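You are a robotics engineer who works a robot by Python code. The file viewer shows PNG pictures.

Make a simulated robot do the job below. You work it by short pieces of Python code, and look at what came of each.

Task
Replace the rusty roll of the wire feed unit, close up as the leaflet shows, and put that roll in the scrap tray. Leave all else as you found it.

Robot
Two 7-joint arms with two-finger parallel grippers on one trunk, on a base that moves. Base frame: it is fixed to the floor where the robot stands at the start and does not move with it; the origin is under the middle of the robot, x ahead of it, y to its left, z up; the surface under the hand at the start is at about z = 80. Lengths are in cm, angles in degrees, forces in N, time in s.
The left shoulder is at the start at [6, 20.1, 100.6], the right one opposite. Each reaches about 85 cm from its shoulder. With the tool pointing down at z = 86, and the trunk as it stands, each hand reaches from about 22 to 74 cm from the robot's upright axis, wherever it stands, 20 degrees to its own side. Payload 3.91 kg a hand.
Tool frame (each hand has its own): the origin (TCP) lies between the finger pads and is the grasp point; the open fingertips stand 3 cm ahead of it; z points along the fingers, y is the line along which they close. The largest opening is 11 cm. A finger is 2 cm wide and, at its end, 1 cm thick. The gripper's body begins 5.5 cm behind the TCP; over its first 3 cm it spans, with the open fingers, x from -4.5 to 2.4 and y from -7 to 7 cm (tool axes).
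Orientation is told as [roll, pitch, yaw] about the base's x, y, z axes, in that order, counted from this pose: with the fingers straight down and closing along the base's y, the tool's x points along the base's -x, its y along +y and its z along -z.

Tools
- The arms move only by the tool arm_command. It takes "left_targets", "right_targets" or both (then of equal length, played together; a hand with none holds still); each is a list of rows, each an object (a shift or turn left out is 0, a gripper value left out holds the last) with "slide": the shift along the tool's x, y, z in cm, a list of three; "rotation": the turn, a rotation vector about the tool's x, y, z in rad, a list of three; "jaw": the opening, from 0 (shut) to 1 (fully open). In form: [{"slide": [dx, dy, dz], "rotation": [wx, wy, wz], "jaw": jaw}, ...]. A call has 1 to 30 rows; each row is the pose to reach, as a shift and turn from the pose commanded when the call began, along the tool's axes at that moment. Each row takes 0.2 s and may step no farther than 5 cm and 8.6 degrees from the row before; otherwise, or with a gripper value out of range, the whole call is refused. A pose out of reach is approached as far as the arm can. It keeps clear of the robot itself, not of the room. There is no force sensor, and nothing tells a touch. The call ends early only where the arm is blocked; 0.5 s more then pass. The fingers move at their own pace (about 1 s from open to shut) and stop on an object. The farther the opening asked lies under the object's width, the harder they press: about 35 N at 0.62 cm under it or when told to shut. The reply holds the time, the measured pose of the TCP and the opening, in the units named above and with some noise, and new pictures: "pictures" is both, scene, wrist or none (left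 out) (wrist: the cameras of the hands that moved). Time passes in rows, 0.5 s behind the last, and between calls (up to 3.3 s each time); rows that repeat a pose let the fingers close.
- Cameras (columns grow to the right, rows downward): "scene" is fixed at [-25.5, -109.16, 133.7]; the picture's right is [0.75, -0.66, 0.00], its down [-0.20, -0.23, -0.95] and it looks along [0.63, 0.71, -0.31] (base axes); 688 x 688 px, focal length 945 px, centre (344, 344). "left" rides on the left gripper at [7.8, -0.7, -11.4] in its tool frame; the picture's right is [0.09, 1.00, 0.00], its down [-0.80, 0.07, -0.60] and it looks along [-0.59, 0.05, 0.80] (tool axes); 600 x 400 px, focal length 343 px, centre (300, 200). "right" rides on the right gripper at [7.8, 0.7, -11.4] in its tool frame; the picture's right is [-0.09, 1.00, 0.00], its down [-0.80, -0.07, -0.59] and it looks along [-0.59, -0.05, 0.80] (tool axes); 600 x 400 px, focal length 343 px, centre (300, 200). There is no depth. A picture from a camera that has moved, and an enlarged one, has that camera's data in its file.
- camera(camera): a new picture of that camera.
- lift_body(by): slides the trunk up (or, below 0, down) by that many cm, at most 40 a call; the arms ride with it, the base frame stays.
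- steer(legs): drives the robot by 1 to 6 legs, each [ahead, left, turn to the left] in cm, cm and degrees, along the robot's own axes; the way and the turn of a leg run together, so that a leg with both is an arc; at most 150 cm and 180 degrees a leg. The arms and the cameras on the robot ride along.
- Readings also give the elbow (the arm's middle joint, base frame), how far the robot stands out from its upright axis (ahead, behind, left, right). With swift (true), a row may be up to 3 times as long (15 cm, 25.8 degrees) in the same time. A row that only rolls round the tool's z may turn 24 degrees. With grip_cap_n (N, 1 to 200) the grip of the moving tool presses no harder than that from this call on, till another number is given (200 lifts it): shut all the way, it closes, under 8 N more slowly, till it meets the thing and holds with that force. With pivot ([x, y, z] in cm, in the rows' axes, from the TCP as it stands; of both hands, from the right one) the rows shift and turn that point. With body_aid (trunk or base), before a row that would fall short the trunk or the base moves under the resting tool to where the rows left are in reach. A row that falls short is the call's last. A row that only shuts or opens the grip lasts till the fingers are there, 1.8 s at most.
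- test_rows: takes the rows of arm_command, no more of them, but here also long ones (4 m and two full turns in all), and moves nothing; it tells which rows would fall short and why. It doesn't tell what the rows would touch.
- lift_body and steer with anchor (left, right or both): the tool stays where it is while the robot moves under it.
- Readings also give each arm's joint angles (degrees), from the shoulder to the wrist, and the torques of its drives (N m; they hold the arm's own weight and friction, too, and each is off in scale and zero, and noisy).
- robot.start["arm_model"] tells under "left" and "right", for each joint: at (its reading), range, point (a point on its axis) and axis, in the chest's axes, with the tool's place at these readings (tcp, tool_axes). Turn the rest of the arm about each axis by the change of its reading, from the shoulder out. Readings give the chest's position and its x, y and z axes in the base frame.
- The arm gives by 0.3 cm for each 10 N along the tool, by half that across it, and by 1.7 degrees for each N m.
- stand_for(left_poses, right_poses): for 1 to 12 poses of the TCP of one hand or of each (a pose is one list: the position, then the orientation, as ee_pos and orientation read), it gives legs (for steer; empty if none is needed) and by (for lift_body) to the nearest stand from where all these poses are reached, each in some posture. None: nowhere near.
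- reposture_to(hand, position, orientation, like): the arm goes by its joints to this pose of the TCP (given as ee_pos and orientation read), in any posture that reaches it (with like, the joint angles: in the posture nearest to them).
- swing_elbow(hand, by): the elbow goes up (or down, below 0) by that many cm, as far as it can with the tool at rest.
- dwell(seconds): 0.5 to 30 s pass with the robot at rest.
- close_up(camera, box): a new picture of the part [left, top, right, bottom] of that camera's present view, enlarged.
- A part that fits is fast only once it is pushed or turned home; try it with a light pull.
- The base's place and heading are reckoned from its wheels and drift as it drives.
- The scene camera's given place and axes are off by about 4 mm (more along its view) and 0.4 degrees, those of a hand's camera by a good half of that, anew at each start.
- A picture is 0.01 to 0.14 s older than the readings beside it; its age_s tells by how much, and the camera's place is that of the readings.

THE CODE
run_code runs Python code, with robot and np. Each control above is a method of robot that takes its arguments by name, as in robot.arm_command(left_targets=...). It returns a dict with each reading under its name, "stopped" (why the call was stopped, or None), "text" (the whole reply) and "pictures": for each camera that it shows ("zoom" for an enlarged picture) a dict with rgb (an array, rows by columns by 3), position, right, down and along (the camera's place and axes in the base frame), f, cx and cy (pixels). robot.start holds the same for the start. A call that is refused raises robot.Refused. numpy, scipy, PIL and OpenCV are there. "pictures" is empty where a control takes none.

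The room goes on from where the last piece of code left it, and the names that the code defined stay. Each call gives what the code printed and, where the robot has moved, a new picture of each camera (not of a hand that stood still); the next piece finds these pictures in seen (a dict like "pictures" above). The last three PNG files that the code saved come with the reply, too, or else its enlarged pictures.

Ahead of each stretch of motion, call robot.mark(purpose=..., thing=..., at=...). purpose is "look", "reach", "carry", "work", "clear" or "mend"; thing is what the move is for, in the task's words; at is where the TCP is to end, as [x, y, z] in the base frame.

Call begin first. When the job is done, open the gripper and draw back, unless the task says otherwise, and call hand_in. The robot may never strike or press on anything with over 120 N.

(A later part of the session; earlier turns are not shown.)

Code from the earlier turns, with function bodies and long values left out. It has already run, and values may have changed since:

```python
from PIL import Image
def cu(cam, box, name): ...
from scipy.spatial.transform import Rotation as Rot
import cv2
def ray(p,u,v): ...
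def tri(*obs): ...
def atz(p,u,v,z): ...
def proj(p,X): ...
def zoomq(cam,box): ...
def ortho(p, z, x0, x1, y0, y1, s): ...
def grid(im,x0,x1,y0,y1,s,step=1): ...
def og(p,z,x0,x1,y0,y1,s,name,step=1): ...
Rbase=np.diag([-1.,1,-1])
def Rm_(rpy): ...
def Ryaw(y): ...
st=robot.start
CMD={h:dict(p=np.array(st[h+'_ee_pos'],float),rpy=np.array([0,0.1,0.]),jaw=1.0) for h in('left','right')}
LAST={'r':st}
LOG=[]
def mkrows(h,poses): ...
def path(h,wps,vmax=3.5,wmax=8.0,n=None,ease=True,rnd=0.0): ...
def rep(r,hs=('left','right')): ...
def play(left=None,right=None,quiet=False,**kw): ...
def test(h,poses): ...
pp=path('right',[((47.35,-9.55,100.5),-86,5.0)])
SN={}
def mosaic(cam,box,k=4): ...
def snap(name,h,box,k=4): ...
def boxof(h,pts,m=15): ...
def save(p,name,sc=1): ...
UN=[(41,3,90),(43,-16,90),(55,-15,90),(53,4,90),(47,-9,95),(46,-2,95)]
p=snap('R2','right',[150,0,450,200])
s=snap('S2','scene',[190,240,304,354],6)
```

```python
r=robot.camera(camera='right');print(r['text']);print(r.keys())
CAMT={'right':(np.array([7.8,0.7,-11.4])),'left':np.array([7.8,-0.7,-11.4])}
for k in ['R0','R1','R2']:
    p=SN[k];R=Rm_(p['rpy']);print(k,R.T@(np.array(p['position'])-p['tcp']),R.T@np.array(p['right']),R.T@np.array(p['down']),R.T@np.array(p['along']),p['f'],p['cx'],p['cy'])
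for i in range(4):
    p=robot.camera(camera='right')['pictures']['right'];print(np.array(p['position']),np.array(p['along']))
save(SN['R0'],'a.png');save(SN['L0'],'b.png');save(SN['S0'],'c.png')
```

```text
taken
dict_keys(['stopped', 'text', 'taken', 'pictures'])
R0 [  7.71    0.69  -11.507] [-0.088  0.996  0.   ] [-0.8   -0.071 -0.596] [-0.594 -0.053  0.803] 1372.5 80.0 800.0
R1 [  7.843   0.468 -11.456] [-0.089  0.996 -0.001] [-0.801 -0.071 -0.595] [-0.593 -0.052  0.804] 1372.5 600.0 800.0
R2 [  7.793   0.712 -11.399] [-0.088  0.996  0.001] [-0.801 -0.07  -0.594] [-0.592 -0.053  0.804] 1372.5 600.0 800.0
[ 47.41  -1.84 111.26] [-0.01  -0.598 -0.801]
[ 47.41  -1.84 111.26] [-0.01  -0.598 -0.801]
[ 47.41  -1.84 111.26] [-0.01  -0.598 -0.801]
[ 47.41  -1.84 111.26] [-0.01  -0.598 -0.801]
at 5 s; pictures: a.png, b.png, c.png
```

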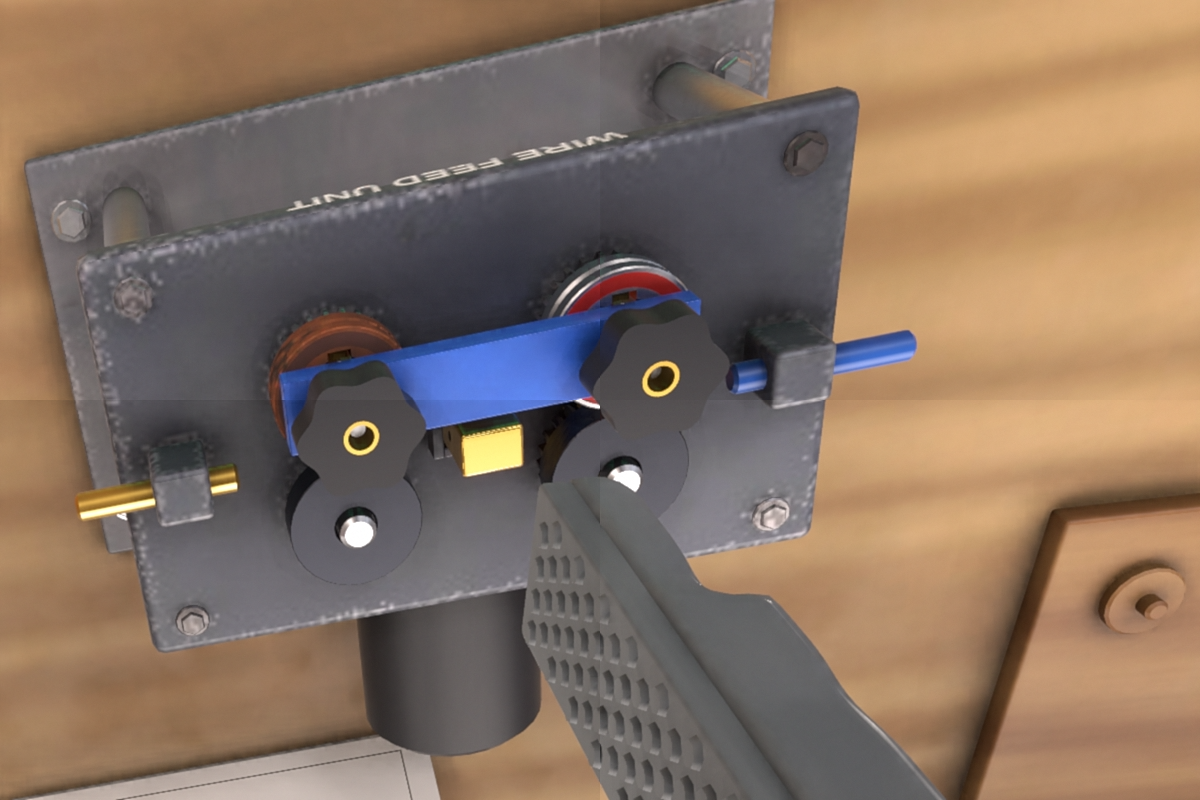

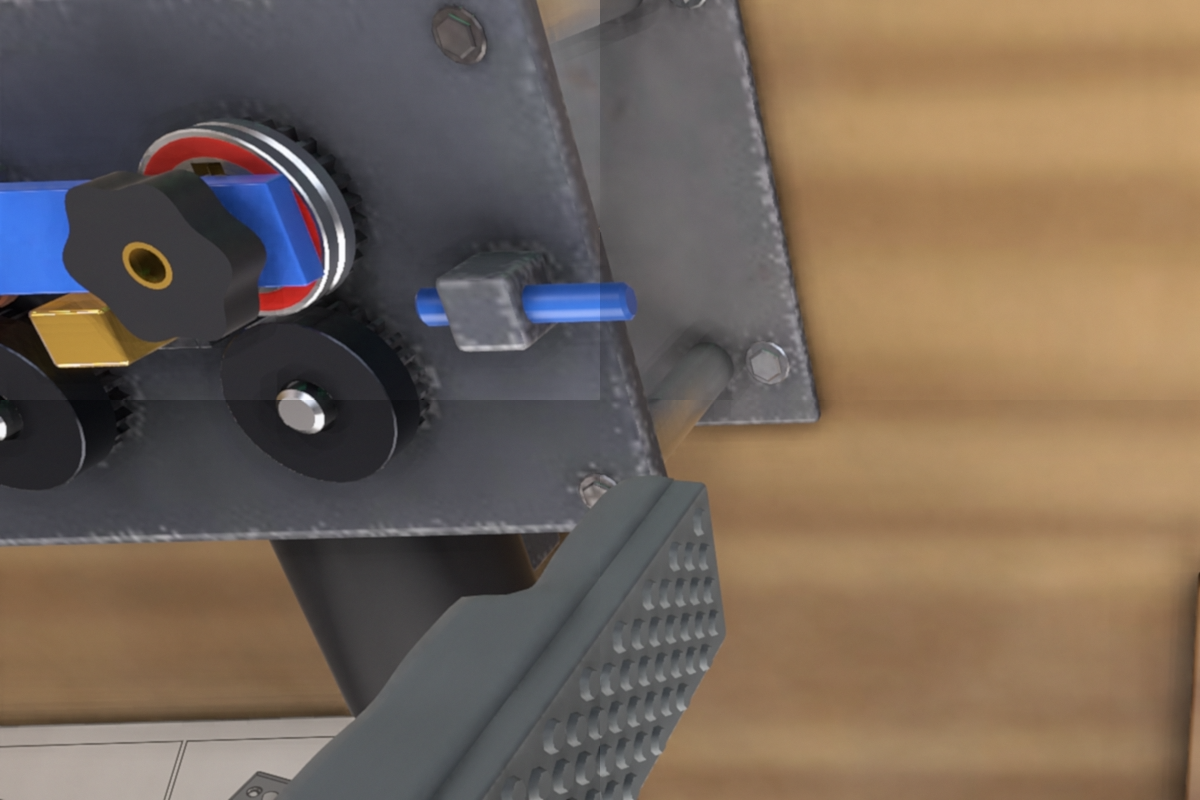

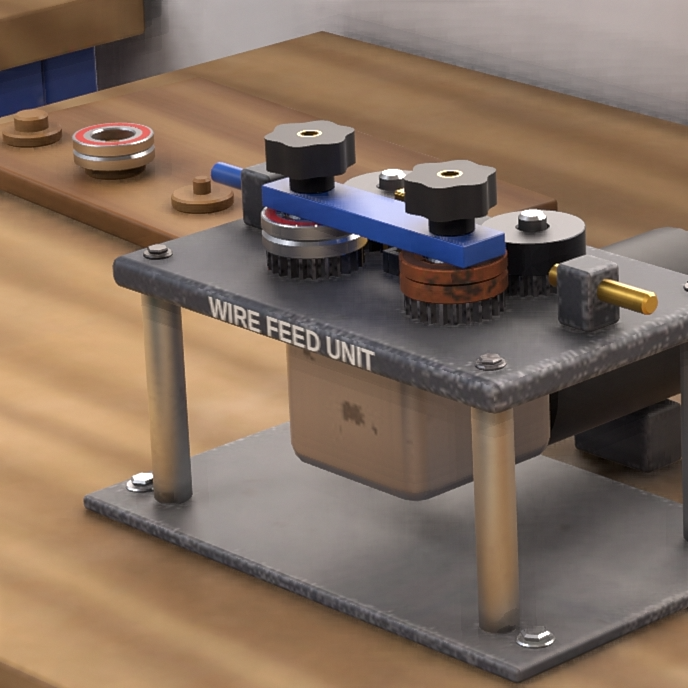

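```python
from scipy.optimize import least_squares
def ringfit(p,u,v,rad,thr=40):
    im=p['rgb'].astype(float);u0,v0=int(max(0,u-rad)),int(max(0,v-rad))
    c=im[v0:int(v+rad),u0:int(u+rad)]
    c=cv2.resize(c,None,fx=4,fy=4,interpolation=cv2.INTER_CUBIC)
    s=c[...,0]-c[...,2]; m=(s>0.5*(np.percentile(s,95)+np.percentile(s,20))).astype(np.uint8)
    cs,_=cv2.findContours(m,cv2.RETR_EXTERNAL,cv2.CHAIN_APPROX_NONE)
    cc=max(cs,key=cv2.contourArea);e=cv2.fitEllipse(cc)
    return (u0+(e[0][0]+.5)/4,v0+(e[0][1]+.5)/4),np.array(e[1])/4
OBS=[]
for sn,nm,u,v,rad in [('R0','kR',361,438,28),('R0','kL',660,378,28),('R1','kR',766,377,40),('R2','kR',584,495,48),('L0','kL',147,265,36)]:
    c,ax=ringfit(SN[sn],u,v,rad);print(sn,nm,c,ax);OBS.append((sn,nm,*c,0.7))
OBS+=[('R0','pR',357,532,1),('R0','bFL',806,154,1.5),('R0','bBR',191.5,622,1.5),('R0','bBL',771.5,515.5,1.5),('R0','bFR',132,300,3),
('R1','kL',681/.6,12.5/.6,2),('R1','pR',532.5/.6,278.5/.6,1.5),('R1','pL',731/.6,102.5/.6,1.5),('R1','bBL',910/.6,30/.6,2),('R1','bBR',473.5/.6,399/.6,2),('R1','bFR',272/.6,222/.6,3),
('R2','pR',764.5/.9,349/.9,1.5),('R2','bFR',410/.9,598/.9,2),('R2','bBR',917/.9,537/.9,2),
('L0','pL',298.5,410.5,1),('L0','bFL',455,36,2),
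('S0','kL',310,133,1),('S0','kR',451,173,1),('S0','pR',532,214.5,1),('S0','pL',393,174,1),('S0','bFL',157,248,1),('S0','bFR',490,358,1)]
def camM(p): return np.stack([p['right'],p['down'],p['along']],1).astype(float)
CAL={c:np.zeros(6) for c in('left','right','scene')}
def fix(p,cal=None,d=None):
    cal=CAL[p['cam']] if cal is None else cal
    M=camM(p);U,_,Vt=np.linalg.svd(M);M=U@Vt
    q=dict(p);q['position']=np.array(p['position'])+M@cal[:3]
    M2=M@Rot.from_rotvec(np.radians(cal[3:])).as_matrix()
    if d is not None:
        q['position']=q['position']+d[:3];M2=Rot.from_rotvec(np.radians(d[3:])).as_matrix()@M2
    q['right'],q['down'],q['along']=M2.T;return q
PT={}
def bundle(same=(),sp=0.02,sr=0.03,verbose=True):
    names=sorted({o[1] for o in OBS});sns=sorted({o[0] for o in OBS if SN[o[0]]['cam']!='scene'})
    cams=['left','right','scene']
    x0=np.r_[np.concatenate([CAL[c] for c in cams]),np.zeros(6*len(sns)),np.concatenate([PT[n] if n in PT else tri(*[(SN[o[0]],o[2],o[3]) for o in OBS if o[1]==n])[0] for n in names])]
    def un(x):
        cal={c:x[6*i:6*i+6] for i,c in enumerate(cams)};d={s:x[18+6*i:24+6*i] for i,s in enumerate(sns)}
        P={n:x[18+6*len(sns)+3*i:21+6*len(sns)+3*i] for i,n in enumerate(names)};return cal,d,P
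    def res(x):
        cal,d,P=un(x);F={s:fix(SN[s],cal[SN[s]['cam']],d.get(s)) for s in {o[0] for o in OBS}}
        r=[(proj(F[s],P[n])-(u,v))/sg for s,n,u,v,sg in OBS]
        for c in cams:
            k=1 if c=='scene' else 0.55
            r.append(cal[c]/np.array([.35,.35,.6,.35,.35,.35])/k)
        for s in sns: r.append(d[s]/np.array([sp]*3+[sr]*3))
        for g in same:
            g=[n for n in g if n in P]
            r.append(np.array([P[n][2]-P[g[0]][2] for n in g[1:]])/0.02)
        return np.concatenate(r)
    s=least_squares(res,x0,loss='soft_l1',f_scale=2);cal,d,P=un(s.x)
    C=np.linalg.inv(s.jac.T@s.jac);sd=un(np.sqrt(np.diag(C)))
    CAL.update(cal);PT.update(P)
    if verbose:
        print('cost',s.cost,len(OBS))
        for c in cams:print(c,cal[c],'+-',sd[0][c])
        for n in names:print(n,P[n],'+-',sd[2][n])
        r=res(s.x)
        for i,o in enumerate(OBS):
            if np.abs(r[2*i:2*i+2]).max()>2:print('  res',o[:2],r[2*i:2*i+2]*o[4])
        for k in sns:print('  d',k,d[k])
SAME=[('kL','kR'),('pL','pR'),('bFL','bFR','bBL','bBR')]
bundle(SAME)
CAMR={'right':np.array([[-0.0882,0.9961,0],[-0.8004,-0.0709,-0.5953],[-0.593,-0.0525,0.8035]]).T,'left':np.array([[0.0882,0.9961,0],[-0.8004,0.0709,-0.5953],[-0.593,0.0525,0.8035]]).T}
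def toolpose(p):
    h=p['cam'];R=camM(p)@CAMR[h].T;U,_,Vt=np.linalg.svd(R);R=U@Vt
    return np.array(p['position'])-R@CAMT[h],Rot.from_matrix(R@Rbase).as_euler('xyz',degrees=True)
for k in['R0','R1','R2','L0']:print(k,toolpose(SN[k]),SN[k]['tcp'],SN[k]['cmd']['p'])
```

```text
R0 kR (361.4072456359863, 438.1209354400635) [33.177 37.451]
R0 kL (661.0058460235596, 378.9714832305908) [32.272 41.056]
R1 kR (767.0527381896973, 376.84423065185547) [49.749 53.579]
R2 kR (584.4084587097168, 495.49199295043945) [61.742 66.141]
L0 kL (147.45265579223633, 265.73974990844727) [37.199 57.709]
cost 16.802983007179066 27
left [-0.055  0.018  0.053 -0.027  0.003 -0.056] +- [0.143 0.134 0.193 0.169 0.172 0.178]
right [ 0.288  0.015 -0.125 -0.037 -0.046  0.053] +- [0.076 0.123 0.19  0.134 0.144 0.15 ]
scene [-0.044  0.125  0.261 -0.143 -0.014  0.161] +- [0.294 0.307 0.503 0.151 0.133 0.198]
bBL [52.765  3.586 90.011] +- [0.074 0.091 0.215]
bBR [ 54.796 -13.498  90.01 ] +- [0.058 0.053 0.215]
bFL [42.841  2.406 90.012] +- [0.063 0.08  0.214]
bFR [ 44.844 -14.64   90.017] +- [0.052 0.056 0.213]
kL [46.533 -2.169 94.668] +- [0.051 0.064 0.206]
kR [47.361 -9.318 94.673] +- [0.043 0.045 0.205]
pL [50.286 -1.713 92.212] +- [0.056 0.067 0.216]
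pR [51.122 -8.88  92.212] +- [0.047 0.047 0.215]
  d L0 [ 0.    -0.001 -0.    -0.001 -0.001  0.001]
  d R0 [-0.004 -0.026 -0.001 -0.023  0.007 -0.011]
  d R1 [ 0.016  0.065  0.001  0.03  -0.018  0.015]
  d R2 [-0.012 -0.012  0.001 -0.009  0.01  -0.005]
R0 (array([ 41.643, -15.991, 115.715]), array([-0.01 ,  0.035,  0.006])) [ 41.54 -15.98 115.6 ] [ 41.54 -15.98 115.6 ]
R1 (array([ 45.3  , -11.72 , 105.783]), array([  0.031,   0.125, -35.017])) [ 45.47 -11.56 105.73] [ 45.5 -11.5 105.5]
R2 (array([47.267, -9.708, 99.886]), array([  0.164,  -0.207, -86.178])) [47.26 -9.72 99.9 ] [47.3  -9.55 99.5 ]
L0 (array([ 45.136,  18.04 , 110.486]), array([-0.072,  0.171, -0.039])) [ 45.01  17.91 110.5 ] [ 45.01  17.91 110.5 ]
at 5 s; pictures: none, as the robot has not moved
```

```python
def t2b(p,x):
    t,rpy=toolpose(p);return t+Rm_(rpy)@np.array(x,float)
for x in[(1,2.5,3),(-1,2.5,3),(-1,-2.5,3),(1,-2.5,3)]:
    X=t2b(SN['R2'],x);print(x,'scene',proj(fix(SN['S2']),X),'hand',proj(fix(SN['R2']),X)*0.9,'nominal',proj(SN['R2'],X)*0.9)
a=zoomq('right',[200,110,275,185]);b=zoomq('right',[325,105,400,180]);save(np.vstack([a['rgb'],b['rgb']]),'a.png')
print(a['f'],a['cx'],a['cy'],b['cx'],b['cy'])
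def show(p,z,c,half,name,s=None,step=0.5,marks=()):
    s=s or 400/half;x0,x1,y0,y1=c[0]-half,c[0]+half,c[1]-half,c[1]+half
    im=grid(ortho(fix(p),z,x0,x1,y0,y1,s),x0,x1,y0,y1,s,step)
    for m in marks:
        cv2.circle(im,(int(round((y1-m[1])*s)),int(round((x1-m[0])*s))),int(round(m[2]*s)),(255,0,255),1)
    if name: Image.fromarray(im).save(name)
    return im
show(SN['R2'],94.67,(47.36,-9.32),3,'b.png',marks=[(47.36,-9.32,1.65)])
```

```text
(1, 2.5, 3) scene [495.238 438.675] hand [707.075 460.381] nominal [730.534 460.539]
(-1, 2.5, 3) scene [553.167 455.667] hand [708.42  596.216] nominal [730.051 597.419]
(-1, -2.5, 3) scene [383.969 502.235] hand [345.704 624.097] nominal [364.313 625.131]
(1, -2.5, 3) scene [326.297 484.3  ] hand [317.3   492.622] nominal [337.285 492.615]
1830.0 633.3 480.0 -33.3 506.7
at 5 s; pictures: a.png, b.png
```

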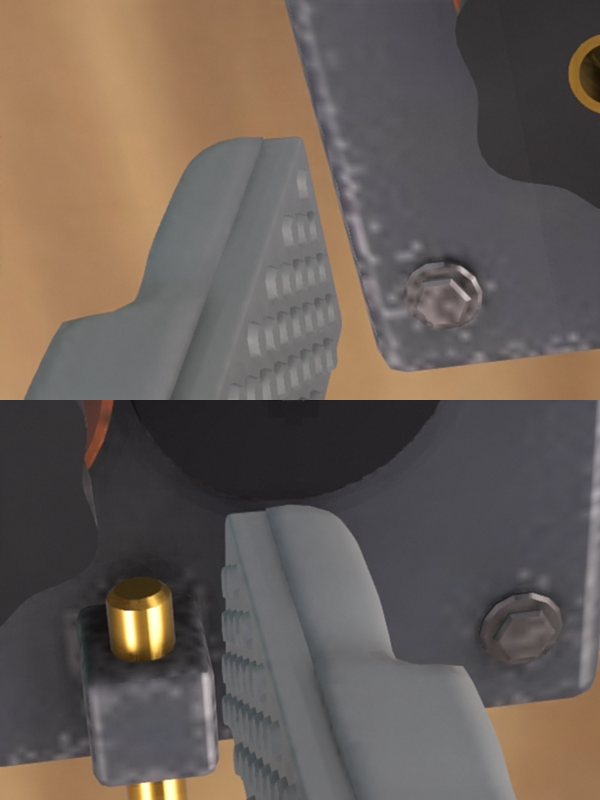

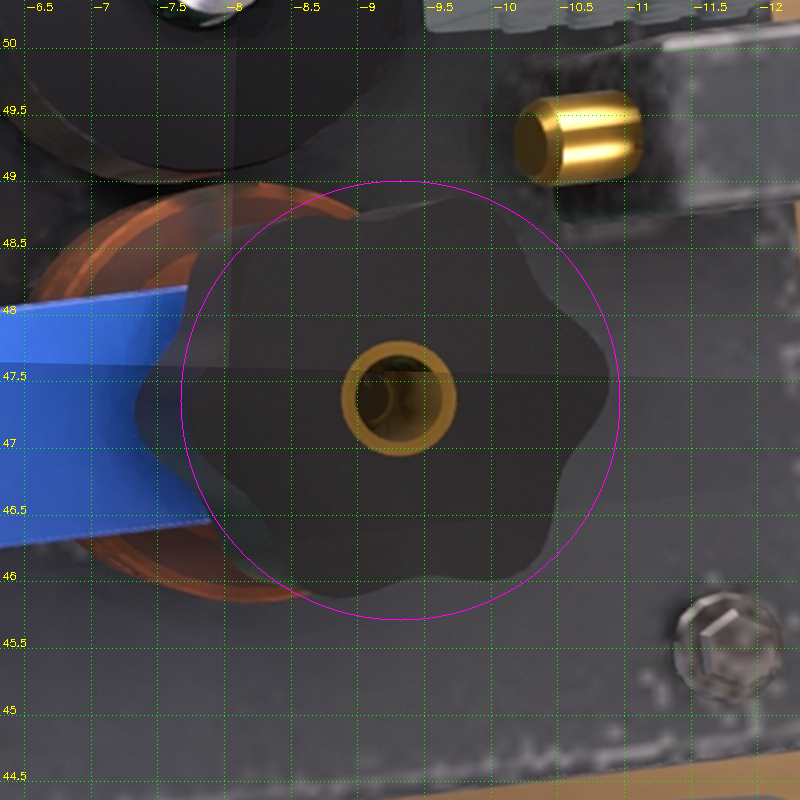

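```python
F=lambda k:fix(SN[k])
print('brass top',tri((F('R0'),492,451),(F('R1'),591/.6,158/.6),(F('R2'),623/.9,131/.9),(F('L0'),80,338)))
print('bar FR top',tri((F('R0'),280,374),(F('S0'),467,249),(F('R1'),391/.6,213/.6)))
print('bar BR top',tri((F('R0'),290,455),(F('S0'),504,233)))
print('bar FL top',tri((F('R0'),700,299),(F('S0'),263,185),(F('L0'),279,177)))
print('outlet block top',tri((F('R0'),184,496),(F('R2'),664/.9,600/.9),(F('S0'),589,263)))
for z in(92.4,92.6,92.8): print(z,atz(F('L0'),279,177,z),atz(F('L0'),303,286,z),atz(F('R0'),280,374,z),atz(F('R0'),290,455,z))
```

```text
brass top (array([48.831, -5.533, 92.745]), [0.06, 0.08, 0.01, 0.02])
bar FR top (array([ 46.466, -11.066,  92.518]), [0.11, 0.17, 0.06])
bar BR top (array([ 48.519, -10.738,  92.606]), [0.02, 0.02])
bar FL top (array([45.388, -0.583, 92.491]), [0.05, 0.1, 0.14])
outlet block top (array([ 49.792, -13.613,  91.939]), [0.06, 0.03, 0.08])
92.4 [45.284 -0.542 92.4  ] [47.429 -0.696 92.4  ] [ 46.415 -10.982  92.4  ] [ 48.629 -10.723  92.4  ]
92.6 [45.23  -0.421 92.6  ] [47.361 -0.574 92.6  ] [ 46.342 -11.005  92.6  ] [ 48.544 -10.748  92.6  ]
92.8 [45.177 -0.3   92.8  ] [47.293 -0.452 92.8  ] [ 46.27  -11.028  92.8  ] [ 48.459 -10.773  92.8  ]
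at 5 s; pictures: none, as the robot has not moved
```

```python
def now(h):
    p=dict(robot.camera(camera=h)['pictures'][h]);p['cam']=h;t,rpy=toolpose(p)
    print(h,'now',t,rpy,'err',t-CMD[h]['p']);return t,rpy
r=play(right=path('right',[((47.3,-9.27,96.3),-86,4.2)],vmax=1.2))
now('right')
p=snap('R3','right',[225,100,375,200]);save(p,'a.png')
s=snap('S3','scene',[200,280,314,394],6);save(s,'b.png')
c,ax=ringfit(p,*proj(fix(p),PT['kR']),55);print(c,ax,atz(fix(p),*c,94.67))
```

```text
right pos [47.28, -9.38, 96.69] ori [0.2, -0.1, -86.3] w 4.21 | cmd [47.3  -9.27 96.3 ] [  0.   0. -86.]
   q [-24.9, 31.5, -5.4, 91.2, -17.7, 65.3, 114.9] tq [-4.88, -11.9, 2.38, -5.83, -0.06, 0.04, 0.07]
t 6.7 stopped None chest [0.13, 0.11, 100.49]
right now [47.229 -9.372 96.567] [  0.291   0.067 -86.247] err [-0.071 -0.102  0.267]
(286.2752571105957, 236.54224395751953) [66.732 76.273] [47.377 -9.151 94.67 ]
at 7 s; pictures: scene, right, a.png, b.png
```

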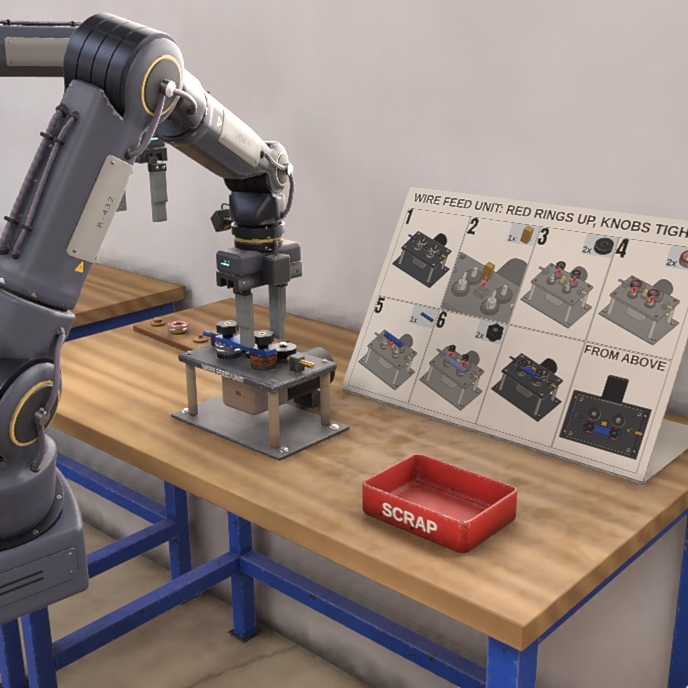

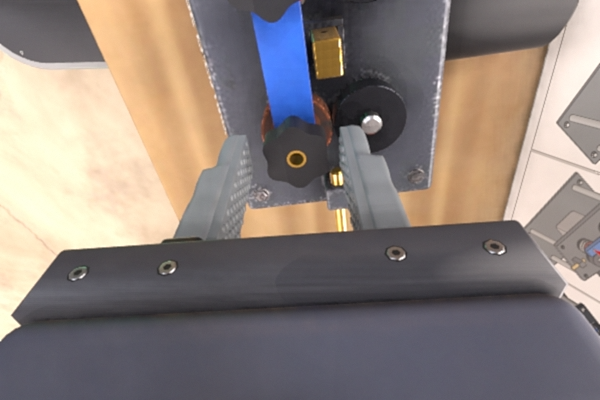

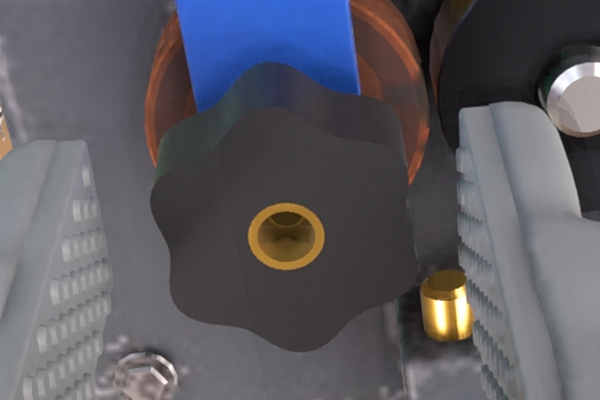

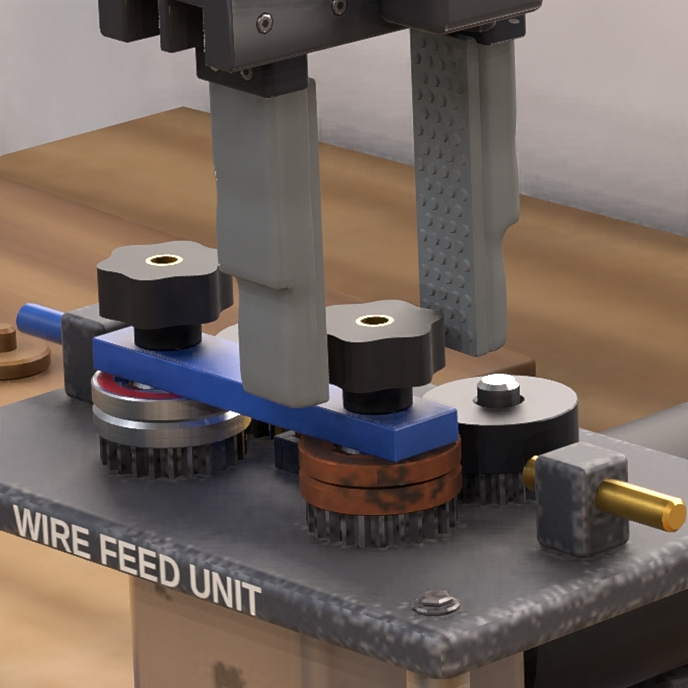

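```python
p=snap('R3','right',[150,0,450,200]);
def sheet(items,name,half=45,k=3):
    ims=[]
    for sn,n in items:
        p=SN[sn];u,v=proj(fix(p),PT[n]) if isinstance(n,str) else n
        M=np.array([[k,0,-(u-half)*k+0.5*k-0.5],[0,k,-(v-half)*k+0.5*k-0.5]],float)
        im=cv2.warpAffine(p['rgb'],M,(2*half*k,2*half*k),flags=cv2.INTER_CUBIC)
        im=(255*(im/255.)**0.8).astype(np.uint8)
        c=half*k
        for d in range(-half//10*10+10,half,10):
            cv2.circle(im,(c+d*k,c),1,(0,255,0),-1);cv2.circle(im,(c,c+d*k),1,(0,255,0),-1)
        cv2.putText(im,f'{sn} {n if isinstance(n,str) else ""} {u:.1f},{v:.1f}',(2,12),0,0.42,(255,255,0),1);ims.append(im)
    while len(ims)%4: ims.append(np.zeros_like(ims[0]))
    Image.fromarray(np.vstack([np.hstack(ims[i:i+4]) for i in range(0,len(ims),4)])).save(name)
sheet([('R3',n) for n in['kR','pR','bFR','bBR']]+[('R2',n) for n in['kR','pR','bFR','bBR']]+[('R1',n) for n in['kR','pR','bFR','bBR','kL','pL','bBL']],'a.png',half=50)
print(robot.start['pictures']['right']['position'],SN['R0']['position'], r['pictures'].keys())
print(seen['right']['position'],p['position'])
```

```text
[ 33.85 -15.29 127.12] [ 33.85 -15.29 127.12] dict_keys([])
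[ 47.36  -1.56 107.98] [ 47.36  -1.56 107.98]
at 7 s; pictures: a.png
```

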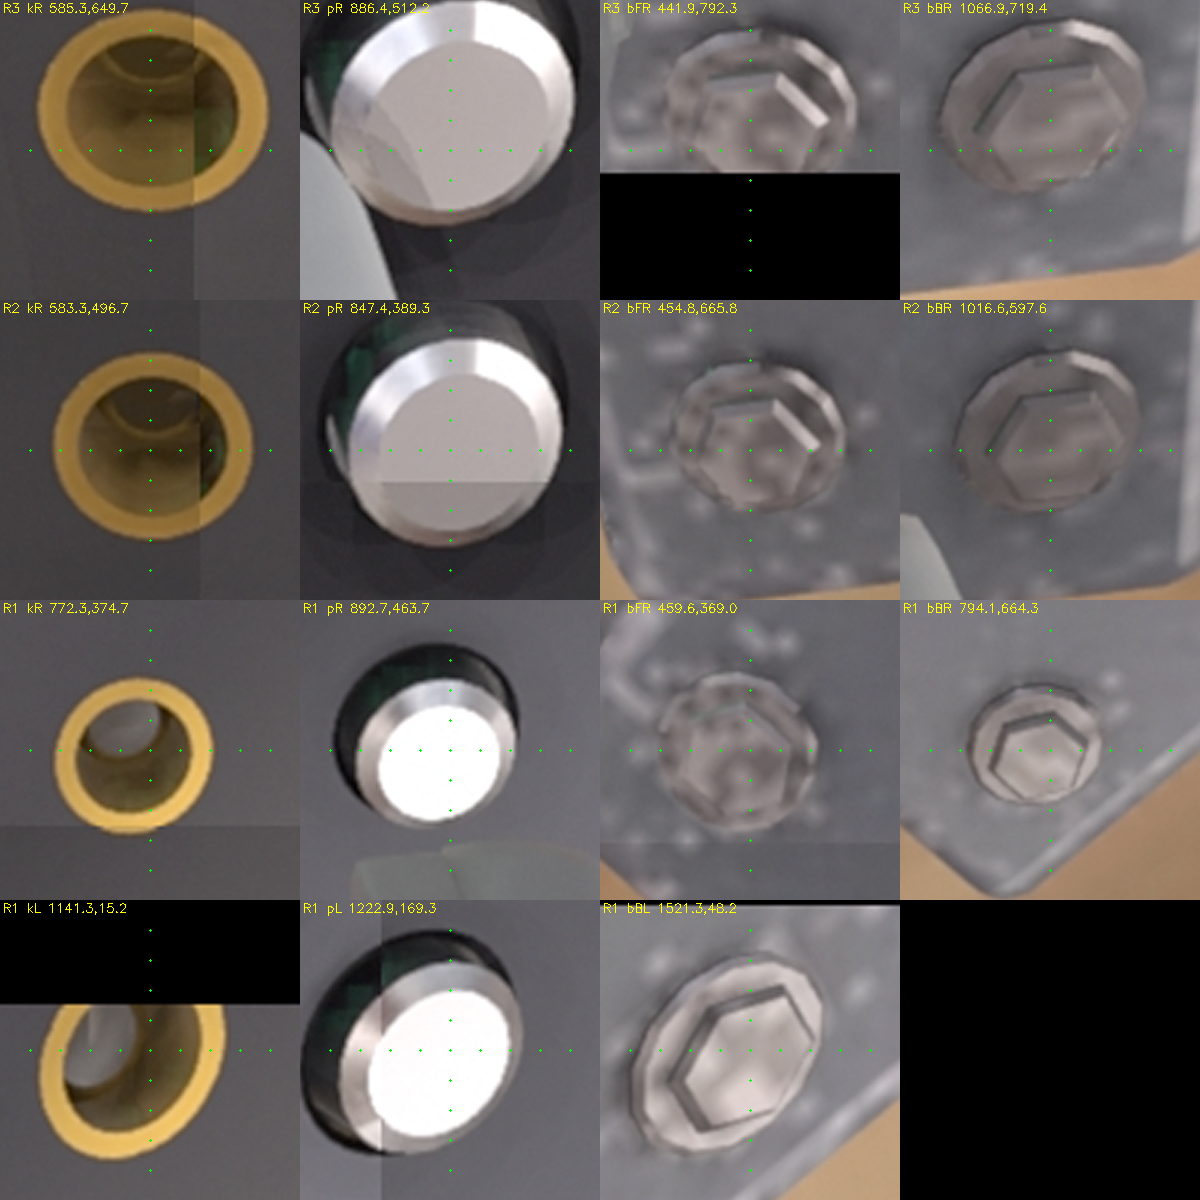

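```python
def setobs(sn,n,u,v,sg=1.0):
    global OBS
    OBS=[o for o in OBS if o[:2]!=(sn,n)]+[(sn,n,float(u),float(v),sg)]
def reladd(sn,d):
    new={n:proj(fix(SN[sn]),PT[n])+np.array(o[:2]) for n,o in d.items()}
    for n,uv in new.items(): setobs(sn,n,*uv,d[n][2] if len(d[n])>2 else 1.0)
reladd('R3',{'kR':(1,-13.2,.7),'pR':(1.7,-8.3),'bFR':(4,-7,2),'bBR':(1.3,-8.5,1.5)})
reladd('R2',{'pR':(3,.7),'bFR':(1.7,-.3,1.5),'bBR':(2,.3,1.5)})
reladd('R1',{'pR':(-3.5,4.3),'bFR':(-5,3,1.5),'bBR':(-3,2.5),'pL':(-3.7,4.3),'bBL':(-.7,4),'kL':(-6,4,1.5)})
# finger corners in base-picture pixels: cam, width, (u,v) at -y, (u,v) at +y
FING=[('right',5.0,(238.07,135.9),(348.6,126.4))]
def toolcam(h,cal=None):
    return fix(dict(cam=h,position=CAMT[h],right=CAMR[h][:,0],down=CAMR[h][:,1],along=CAMR[h][:,2],f=343.125,cx=300,cy=200),cal)
DS={}
def bundle(same=SAME,sp=0.07,sr=0.1,verbose=True):
    names=sorted({o[1] for o in OBS});sns=sorted({o[0] for o in OBS if SN[o[0]]['cam']!='scene'})
    cams=['left','right','scene']
    x0=np.r_[np.concatenate([CAL[c] for c in cams]),np.concatenate([DS.get(s,np.zeros(6)) for s in sns]),np.concatenate([PT[n] if n in PT else tri(*[(fix(SN[o[0]]),o[2],o[3]) for o in OBS if o[1]==n])[0] for n in names]),0,0,0]
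    def un(x):
        cal={c:x[6*i:6*i+6] for i,c in enumerate(cams)};d={s:x[18+6*i:24+6*i] for i,s in enumerate(sns)}
        P={n:x[18+6*len(sns)+3*i:21+6*len(sns)+3*i] for i,n in enumerate(names)};return cal,d,P
    TP={s:toolpose(SN[s])[0] for s in sns}
    def dd(s,d):
        if d is None:return None
        lever=np.array(SN[s]['position'])-TP[s]
        return np.r_[d[:3]+np.cross(np.radians(d[3:]),lever),d[3:]]
    def res(x):
        cal,d,P=un(x);F={s:fix(SN[s],cal[SN[s]['cam']],dd(s,d.get(s))) for s in {o[0] for o in OBS}}
        r=[(proj(F[s],P[n])-(u,v))/sg for s,n,u,v,sg in OBS]
        for c in cams:
            k=1 if c=='scene' else 0.55
            r.append(cal[c]/np.array([.35,.35,.6,.35,.35,.35])/k)
        for s in sns: r.append(d[s]/np.array([sp]*3+[sr]*3))
        for g in same:
            g=[n for n in g if n in P]
            r.append(np.array([P[n][2]-P[g[0]][2] for n in g[1:]])/0.02)
        fx,fy,fz=x[-3:];r.append(x[-3:]/0.08)
        for h,w,a,b in FING:
            tc=toolcam(h,cal[h])
            r.append((proj(tc,(1+fx,-w/2-fy,3+fz))-a)/0.5);r.append((proj(tc,(1+fx,w/2+fy,3+fz))-b)/0.5)
        return np.concatenate(r)
    s=least_squares(res,x0,loss='soft_l1',f_scale=2);cal,d,P=un(s.x)
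    C=np.linalg.inv(s.jac.T@s.jac);sd=un(np.sqrt(np.diag(C)))
    CAL.update(cal);PT.update(P);DS.update(d)
    for k in sns: SN[k]['d']=dd(k,d[k]);SN[k]['true']=TP[k]+d[k][:3]
    if verbose:
        print('cost',s.cost,len(OBS),'finger',s.x[-3:])
        for c in cams:print(c,cal[c],'+-',sd[0][c])
        for n in names:print(n,P[n],'+-',sd[2][n])
        r=res(s.x)
        for i,o in enumerate(OBS):
            if np.abs(r[2*i:2*i+2]).max()>2:print('  res',o[:2],r[2*i:2*i+2]*o[4])
        for k in sns:print('  d',k,d[k],'tcp',SN[k]['true'],'-cmd',SN[k]['true']-SN[k]['cmd']['p'],'read',SN[k]['tcp'])
F=lambda k:fix(SN[k],None,SN[k].get('d'))
bundle()
```

```text
cost 12.752946594433013 31 finger [0.024 0.055 0.005]
left [-0.015  0.007 -0.015 -0.064 -0.015 -0.037] +- [0.144 0.133 0.186 0.17  0.171 0.176]
right [ 0.232  0.059 -0.162 -0.016 -0.007  0.011] +- [0.043 0.085 0.173 0.134 0.135 0.133]
scene [-0.011  0.186  0.109 -0.098 -0.03   0.083] +- [0.29  0.307 0.489 0.147 0.131 0.189]
bBL [52.779  3.635 90.034] +- [0.073 0.097 0.175]
bBR [ 54.789 -13.483  90.035] +- [0.064 0.074 0.175]
bFL [42.81   2.425 90.035] +- [0.061 0.09  0.174]
bFR [ 44.841 -14.648  90.039] +- [0.052 0.073 0.172]
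kL [46.504 -2.161 94.691] +- [0.053 0.078 0.164]
kR [47.333 -9.302 94.69 ] +- [0.046 0.065 0.163]
pL [50.271 -1.708 92.253] +- [0.059 0.079 0.173]
pR [51.113 -8.882 92.259] +- [0.053 0.068 0.173]
  d L0 [ 0.    -0.002  0.001 -0.007 -0.017  0.006] tcp [ 45.137  18.038 110.487] -cmd [ 0.127  0.128 -0.013] read [ 45.01  17.91 110.5 ]
  d R0 [-0.046 -0.039  0.019  0.059 -0.005 -0.013] tcp [ 41.597 -16.03  115.734] -cmd [ 0.057 -0.05   0.134] read [ 41.54 -15.98 115.6 ]
  d R1 [ 0.035  0.137 -0.064 -0.033  0.019  0.015] tcp [ 45.334 -11.583 105.718] -cmd [-0.166 -0.083  0.218] read [ 45.47 -11.56 105.73]
  d R2 [ 0.004  0.006 -0.03  -0.009  0.013  0.014] tcp [47.271 -9.702 99.856] -cmd [-0.029 -0.152  0.356] read [47.26 -9.72 99.9 ]
  d R3 [ 0.006 -0.072  0.089  0.017  0.019 -0.014] tcp [47.235 -9.444 96.657] -cmd [-0.065 -0.174  0.357] read [47.28 -9.38 96.69]
at 7 s; pictures: none, as the robot has not moved
```

```python
robot.mark(purpose='work',thing='unscrew the right knob',at=[47.33,-9.3,96.45])
KR=np.array([47.38,-9.15,96.1])
r=play(right=[(KR,(0,0,-86),4.0/11),(KR,(0,0,-86),0)])
r=play(right=[(KR,(0,0,y),0) for y in(-83,-77,-69,-61,-53)])
now('right')
p=snap('R4','right',[150,0,450,200]);save(p,'a.png',0.8)
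```

```text
right pos [47.35, -9.2, 96.46] ori [0.2, -0.1, -86.3] w 2.97 | cmd [47.38 -9.15 96.1 ] [  0.   0. -86.]
   q [-25.0, 31.9, -5.4, 91.1, -17.7, 65.1, 115.1] tq [-5.0, -11.66, 2.32, -5.1, 0.07, 0.54, 0.11]
t 7.8 stopped None chest [0.17, -0.07, 100.66]
right pos [47.32, -9.22, 96.47] ori [0.2, 0.0, -52.9] w 2.97 | cmd [47.38 -9.15 96.1 ] [  0.   0. -53.]
   q [-20.3, 31.9, 1.1, 91.1, -21.1, 65.9, 84.4] tq [-3.25, -10.09, 2.21, -5.24, -0.24, 0.01, 0.04]
t 9.2 stopped None chest [0.08, 0.06, 100.54]
right now [47.195 -9.267 96.386] [  0.209   0.087 -52.938] err [-0.185 -0.117  0.286]
at 9 s; pictures: scene, right, a.png
```

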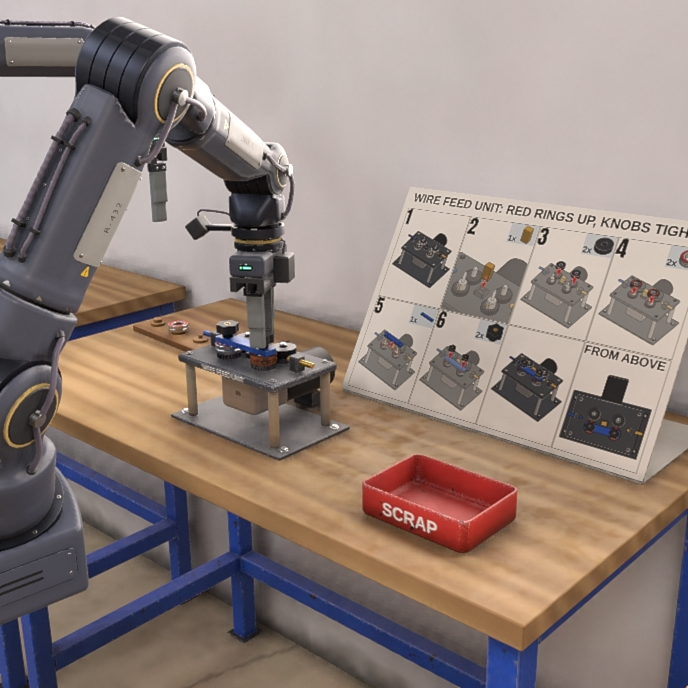

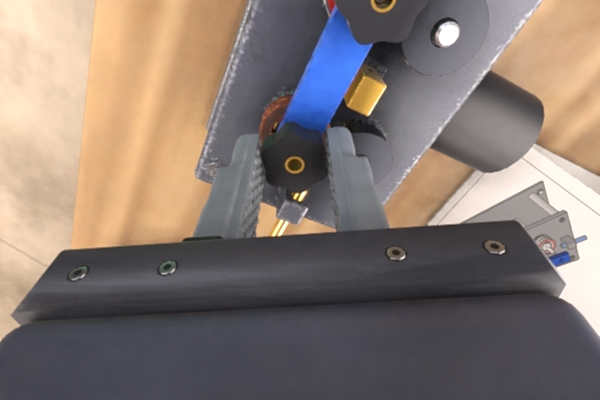

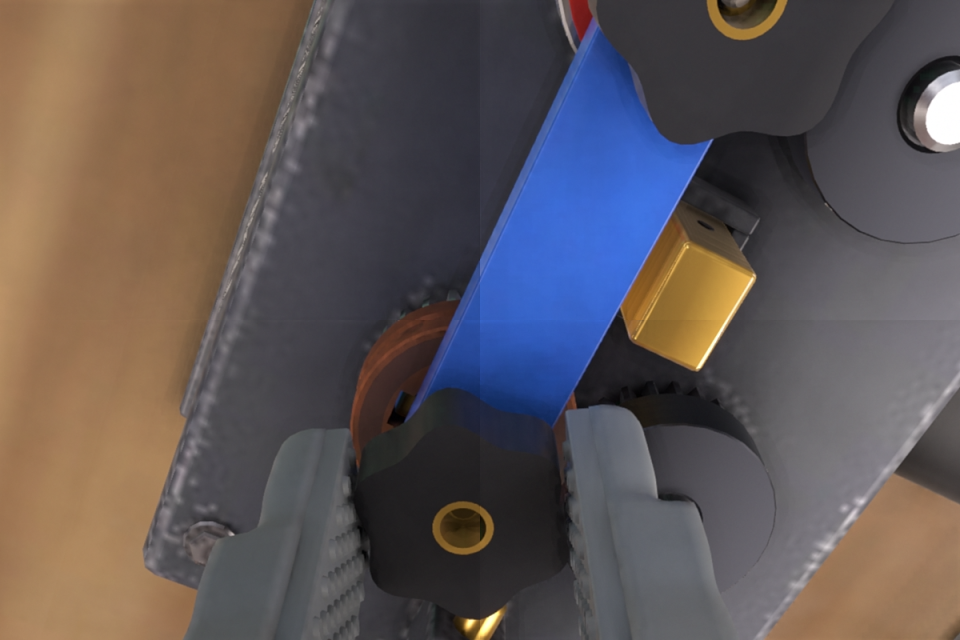

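```python
def spin(h,y1,dz=0,jaw=None,wmax=22):
    c=CMD[h];y0=c['rpy'][2];n=int(np.ceil(abs(y1-y0)/wmax))+1
    w=np.ones(n)
    if n>=3:w[0]=w[-1]=0.5
    u=np.cumsum(w)/w.sum();j=c['jaw'] if jaw is None else jaw/11
    return [(c['p']+[0,0,dz*x],(0,0,y0+(y1-y0)*x),j) for x in u]
try:
    r=play(right=spin('right',194,0.08))
except robot.Refused as e:
    print('refused',e);r=play(right=spin('right',194,0))
now('right')
p=snap('R5','right',[150,0,450,200]);save(p,'a.png',0.8)
s=snap('S5','scene',[200,280,314,394],6);save(s,'b.png')
```

```text
right pos [47.37, -9.24, 96.57] ori [0.1, 0.3, -166.0] w 2.97 | cmd [47.38 -9.15 96.18] [  0.   0. 194.]
   q [12.1, 41.4, 50.8, 91.0, -48.7, 79.5, -142.5] tq [-5.26, -11.17, 4.83, -2.54, 0.46, 0.35, 0.12]
t 12.1 stopped None chest [0.19, -0.01, 100.46]
right now [47.374 -9.344 96.445] [   0.058    0.404 -165.967] err [-0.006 -0.194  0.265]
at 12 s; pictures: scene, right, a.png, b.png
```

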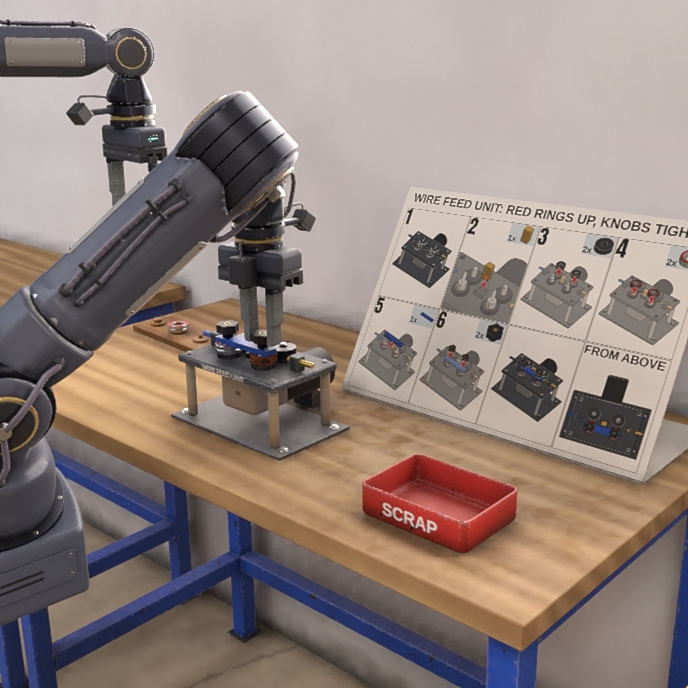

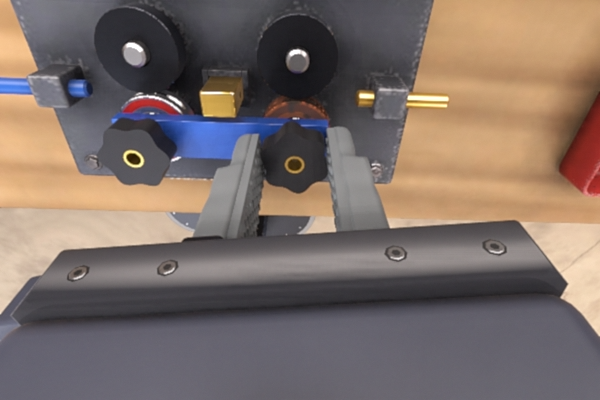

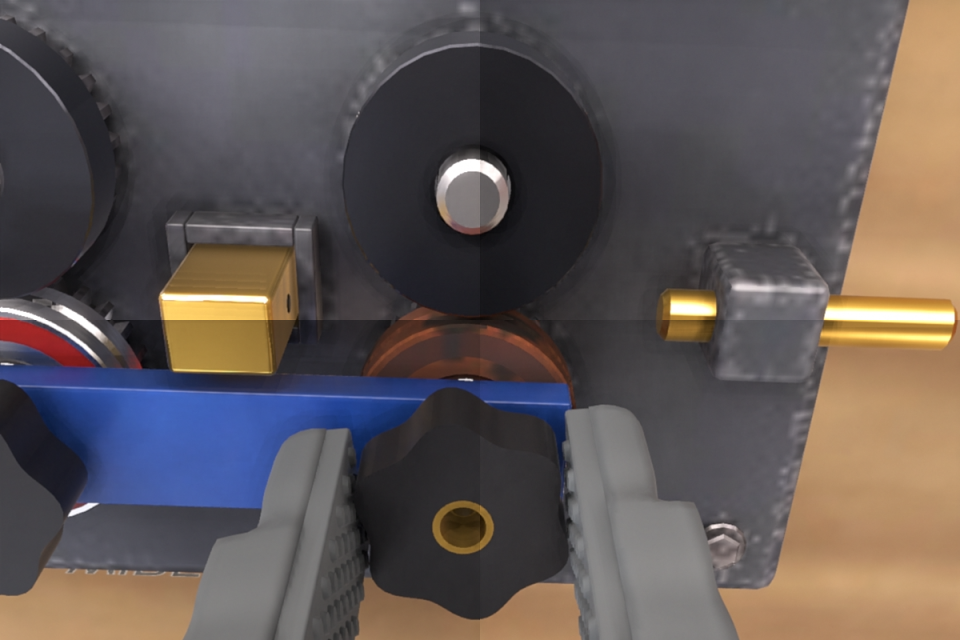

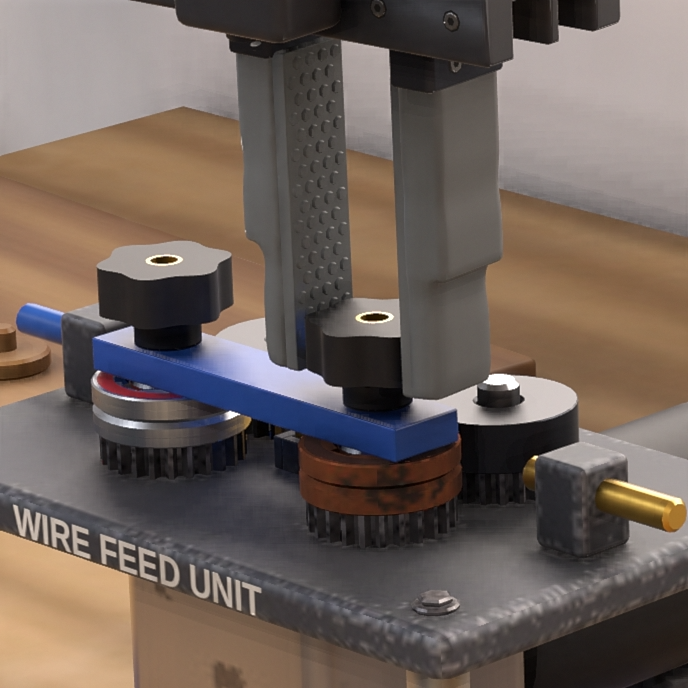

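```python
p=snap('R5','right',[0,0,450,200])
def knobz(which,sn=None):
    s=snap('Stmp','scene',[200,280,314,394],6) if sn is None else SN[sn]
    return s
def ringS(s,u,v):
    c=s['rgb'][int(v-25):int(v+25),int(u-30):int(u+30)].astype(float)
    g=c.sum(2);m=np.clip(g-np.percentile(g,70)-90,0,None)
    m=(m>0)&(c[...,0]>c[...,2]+8)
    ys,xs=np.nonzero(m);return int(u-30)+(xs.min()+xs.max()+1)/2,int(v-25)+(ys.min()+ys.max()+1)/2
print(ringS(SN['S3'],374,320),ringS(SN['S5'],374,317),ringS(SN['S5'],163,260))
sheet([('R5',n) for n in['kL','pR','pL','bFR','bFL']]+[('R4',n) for n in['kL','pL','bFR']],'a.png',half=50)
c=CMD['right']
test('right',[(c['p'],(0,0,y),0.4) for y in list(range(174,-107,-20))+list(range(-86,235,40))])
test('right',[(c['p'],(0,0,y),0.4) for y in list(range(174,-167,-20))])
```

```text
(np.float64(374.5), np.float64(321.0)) (np.float64(375.0), np.float64(317.5)) (np.float64(164.0), np.float64(260.0))
right hand would fall short: row 10, 11, 12, 13, 14, 15, 16, 17, 18, 19 (row 10: joint 6, 7 at its end (1 is at the shoulder); short by 0.1 cm and 114.0 degrees; another posture of the arm reaches the last pose; with body_aid the robot looks for a place from which the rows are in reach)
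right hand would fall short: row 10, 11, 12, 13, 14, 15, 16 (row 10: joint 6, 7 at its end (1 is at the shoulder); short by 0.1 cm and 114.0 degrees; another posture of the arm reaches the last pose; with body_aid the robot looks for a place from which the rows are in reach)
at 12 s; pictures: scene, a.png
```

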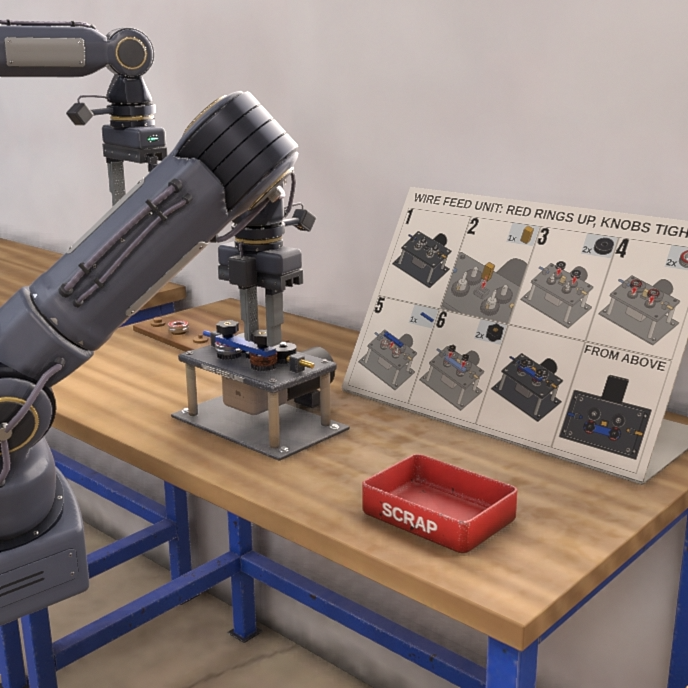

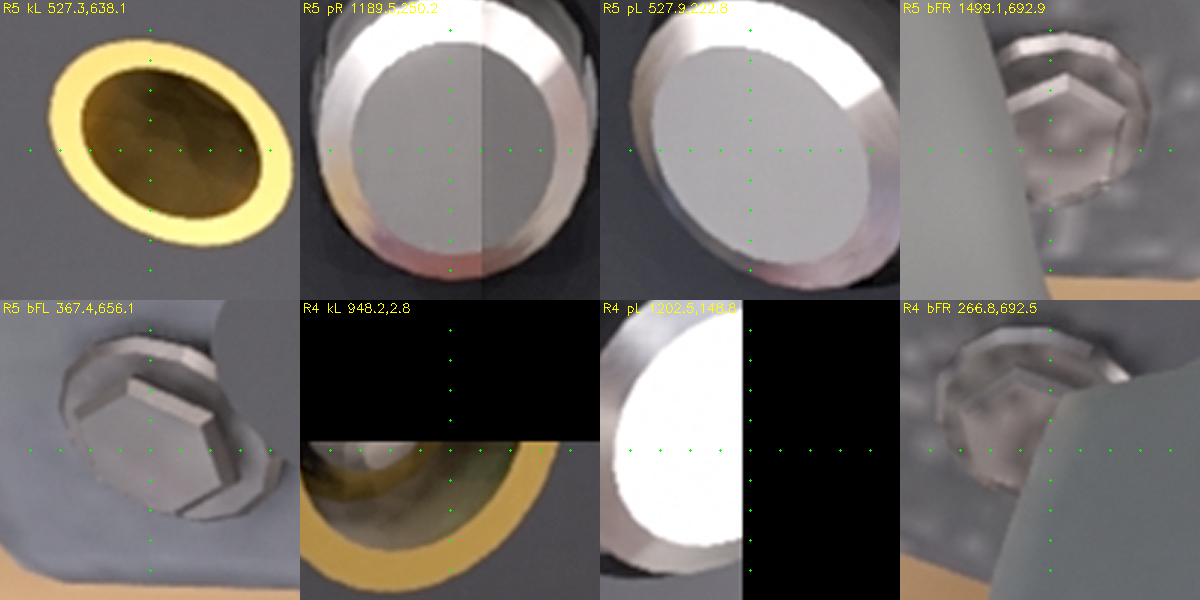

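```python
def mkrows(h,poses):
    c=CMD[h];R0=Rm_(c['rpy']);rows=[];prev=np.zeros(3)
    for p,rpy,j in poses:
        rv=Rot.from_matrix(R0.T@Rm_(rpy)).as_rotvec();a=np.linalg.norm(rv)
        ax=rv/a if a>1e-6 else np.array([0,0,1.])
        rv=min([rv+2*np.pi*k*ax for k in(-1,0,1)],key=lambda v:np.linalg.norm(v-prev));prev=rv
        rows.append(dict(slide=[float(x) for x in R0.T@(np.array(p)-c['p'])],rotation=[float(x) for x in rv],jaw=float(np.clip(j,0,1))))
    return rows
reladd('R5',{'kL':(7,-2.3),'pR':(1,-.7),'pL':(3.7,1.5),'bFR':(4,-1,2),'bFL':(-3,2,2)})
bundle()
c=CMD['right']
def tq(h,poses):
    print(robot.test_rows(**{h+'_targets':mkrows(h,poses)})['text'])
tq('right',[(c['p'],(0,0,y),0.4) for y in list(range(174,-107,-20))+list(range(-86,235,40))])
tq('right',[(c['p'],(0,0,y),0.4) for y in list(range(174,-167,-20))])
```

```text
cost 18.388719839452165 36 finger [0.031 0.055 0.005]
left [ 0.007  0.015 -0.012 -0.079 -0.041  0.015] +- [0.14  0.132 0.174 0.169 0.169 0.171]
right [ 0.218  0.054 -0.169 -0.017  0.025  0.048] +- [0.037 0.084 0.146 0.126 0.117 0.127]
scene [ 0.076  0.209  0.098 -0.102 -0.067  0.134] +- [0.291 0.305 0.475 0.142 0.13  0.183]
bBL [52.776  3.635 90.024] +- [0.066 0.078 0.159]
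bBR [ 54.793 -13.485  90.024] +- [0.056 0.055 0.159]
bFL [42.807  2.467 90.025] +- [0.052 0.071 0.158]
bFR [ 44.839 -14.662  90.024] +- [0.041 0.052 0.157]
kL [46.509 -2.171 94.648] +- [0.043 0.059 0.15 ]
kR [47.333 -9.311 94.654] +- [0.036 0.046 0.149]
pL [50.267 -1.707 92.236] +- [0.048 0.059 0.155]
pR [51.116 -8.879 92.24 ] +- [0.043 0.047 0.155]
  res ('R0', 'bFL') [ 3.115 -0.47 ]
  d L0 [ 0.001  0.001  0.002 -0.005 -0.021 -0.01 ] tcp [ 45.138  18.041 110.487] -cmd [ 0.128  0.131 -0.013] read [ 45.01  17.91 110.5 ]
  d R0 [-0.049 -0.065  0.008  0.059 -0.002 -0.002] tcp [ 41.594 -16.056 115.723] -cmd [ 0.054 -0.076  0.123] read [ 41.54 -15.98 115.6 ]
  d R1 [ 0.032  0.124 -0.081 -0.04   0.013  0.043] tcp [ 45.332 -11.596 105.701] -cmd [-0.168 -0.096  0.201] read [ 45.47 -11.56 105.73]
  d R2 [ 0.006  0.007 -0.032 -0.018  0.028  0.023] tcp [47.273 -9.701 99.855] -cmd [-0.027 -0.151  0.355] read [47.26 -9.72 99.9 ]
  d R3 [ 0.01  -0.071  0.082  0.006  0.033 -0.01 ] tcp [47.239 -9.443 96.649] -cmd [-0.061 -0.173  0.349] read [47.28 -9.38 96.69]
  d R5 [-0.003  0.024  0.029 -0.033 -0.032 -0.055] tcp [47.37  -9.32  96.474] -cmd [-0.01  -0.17   0.294] read [47.37 -9.24 96.57]
every row is in reach
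every row is in reach
at 12 s; pictures: scene
```

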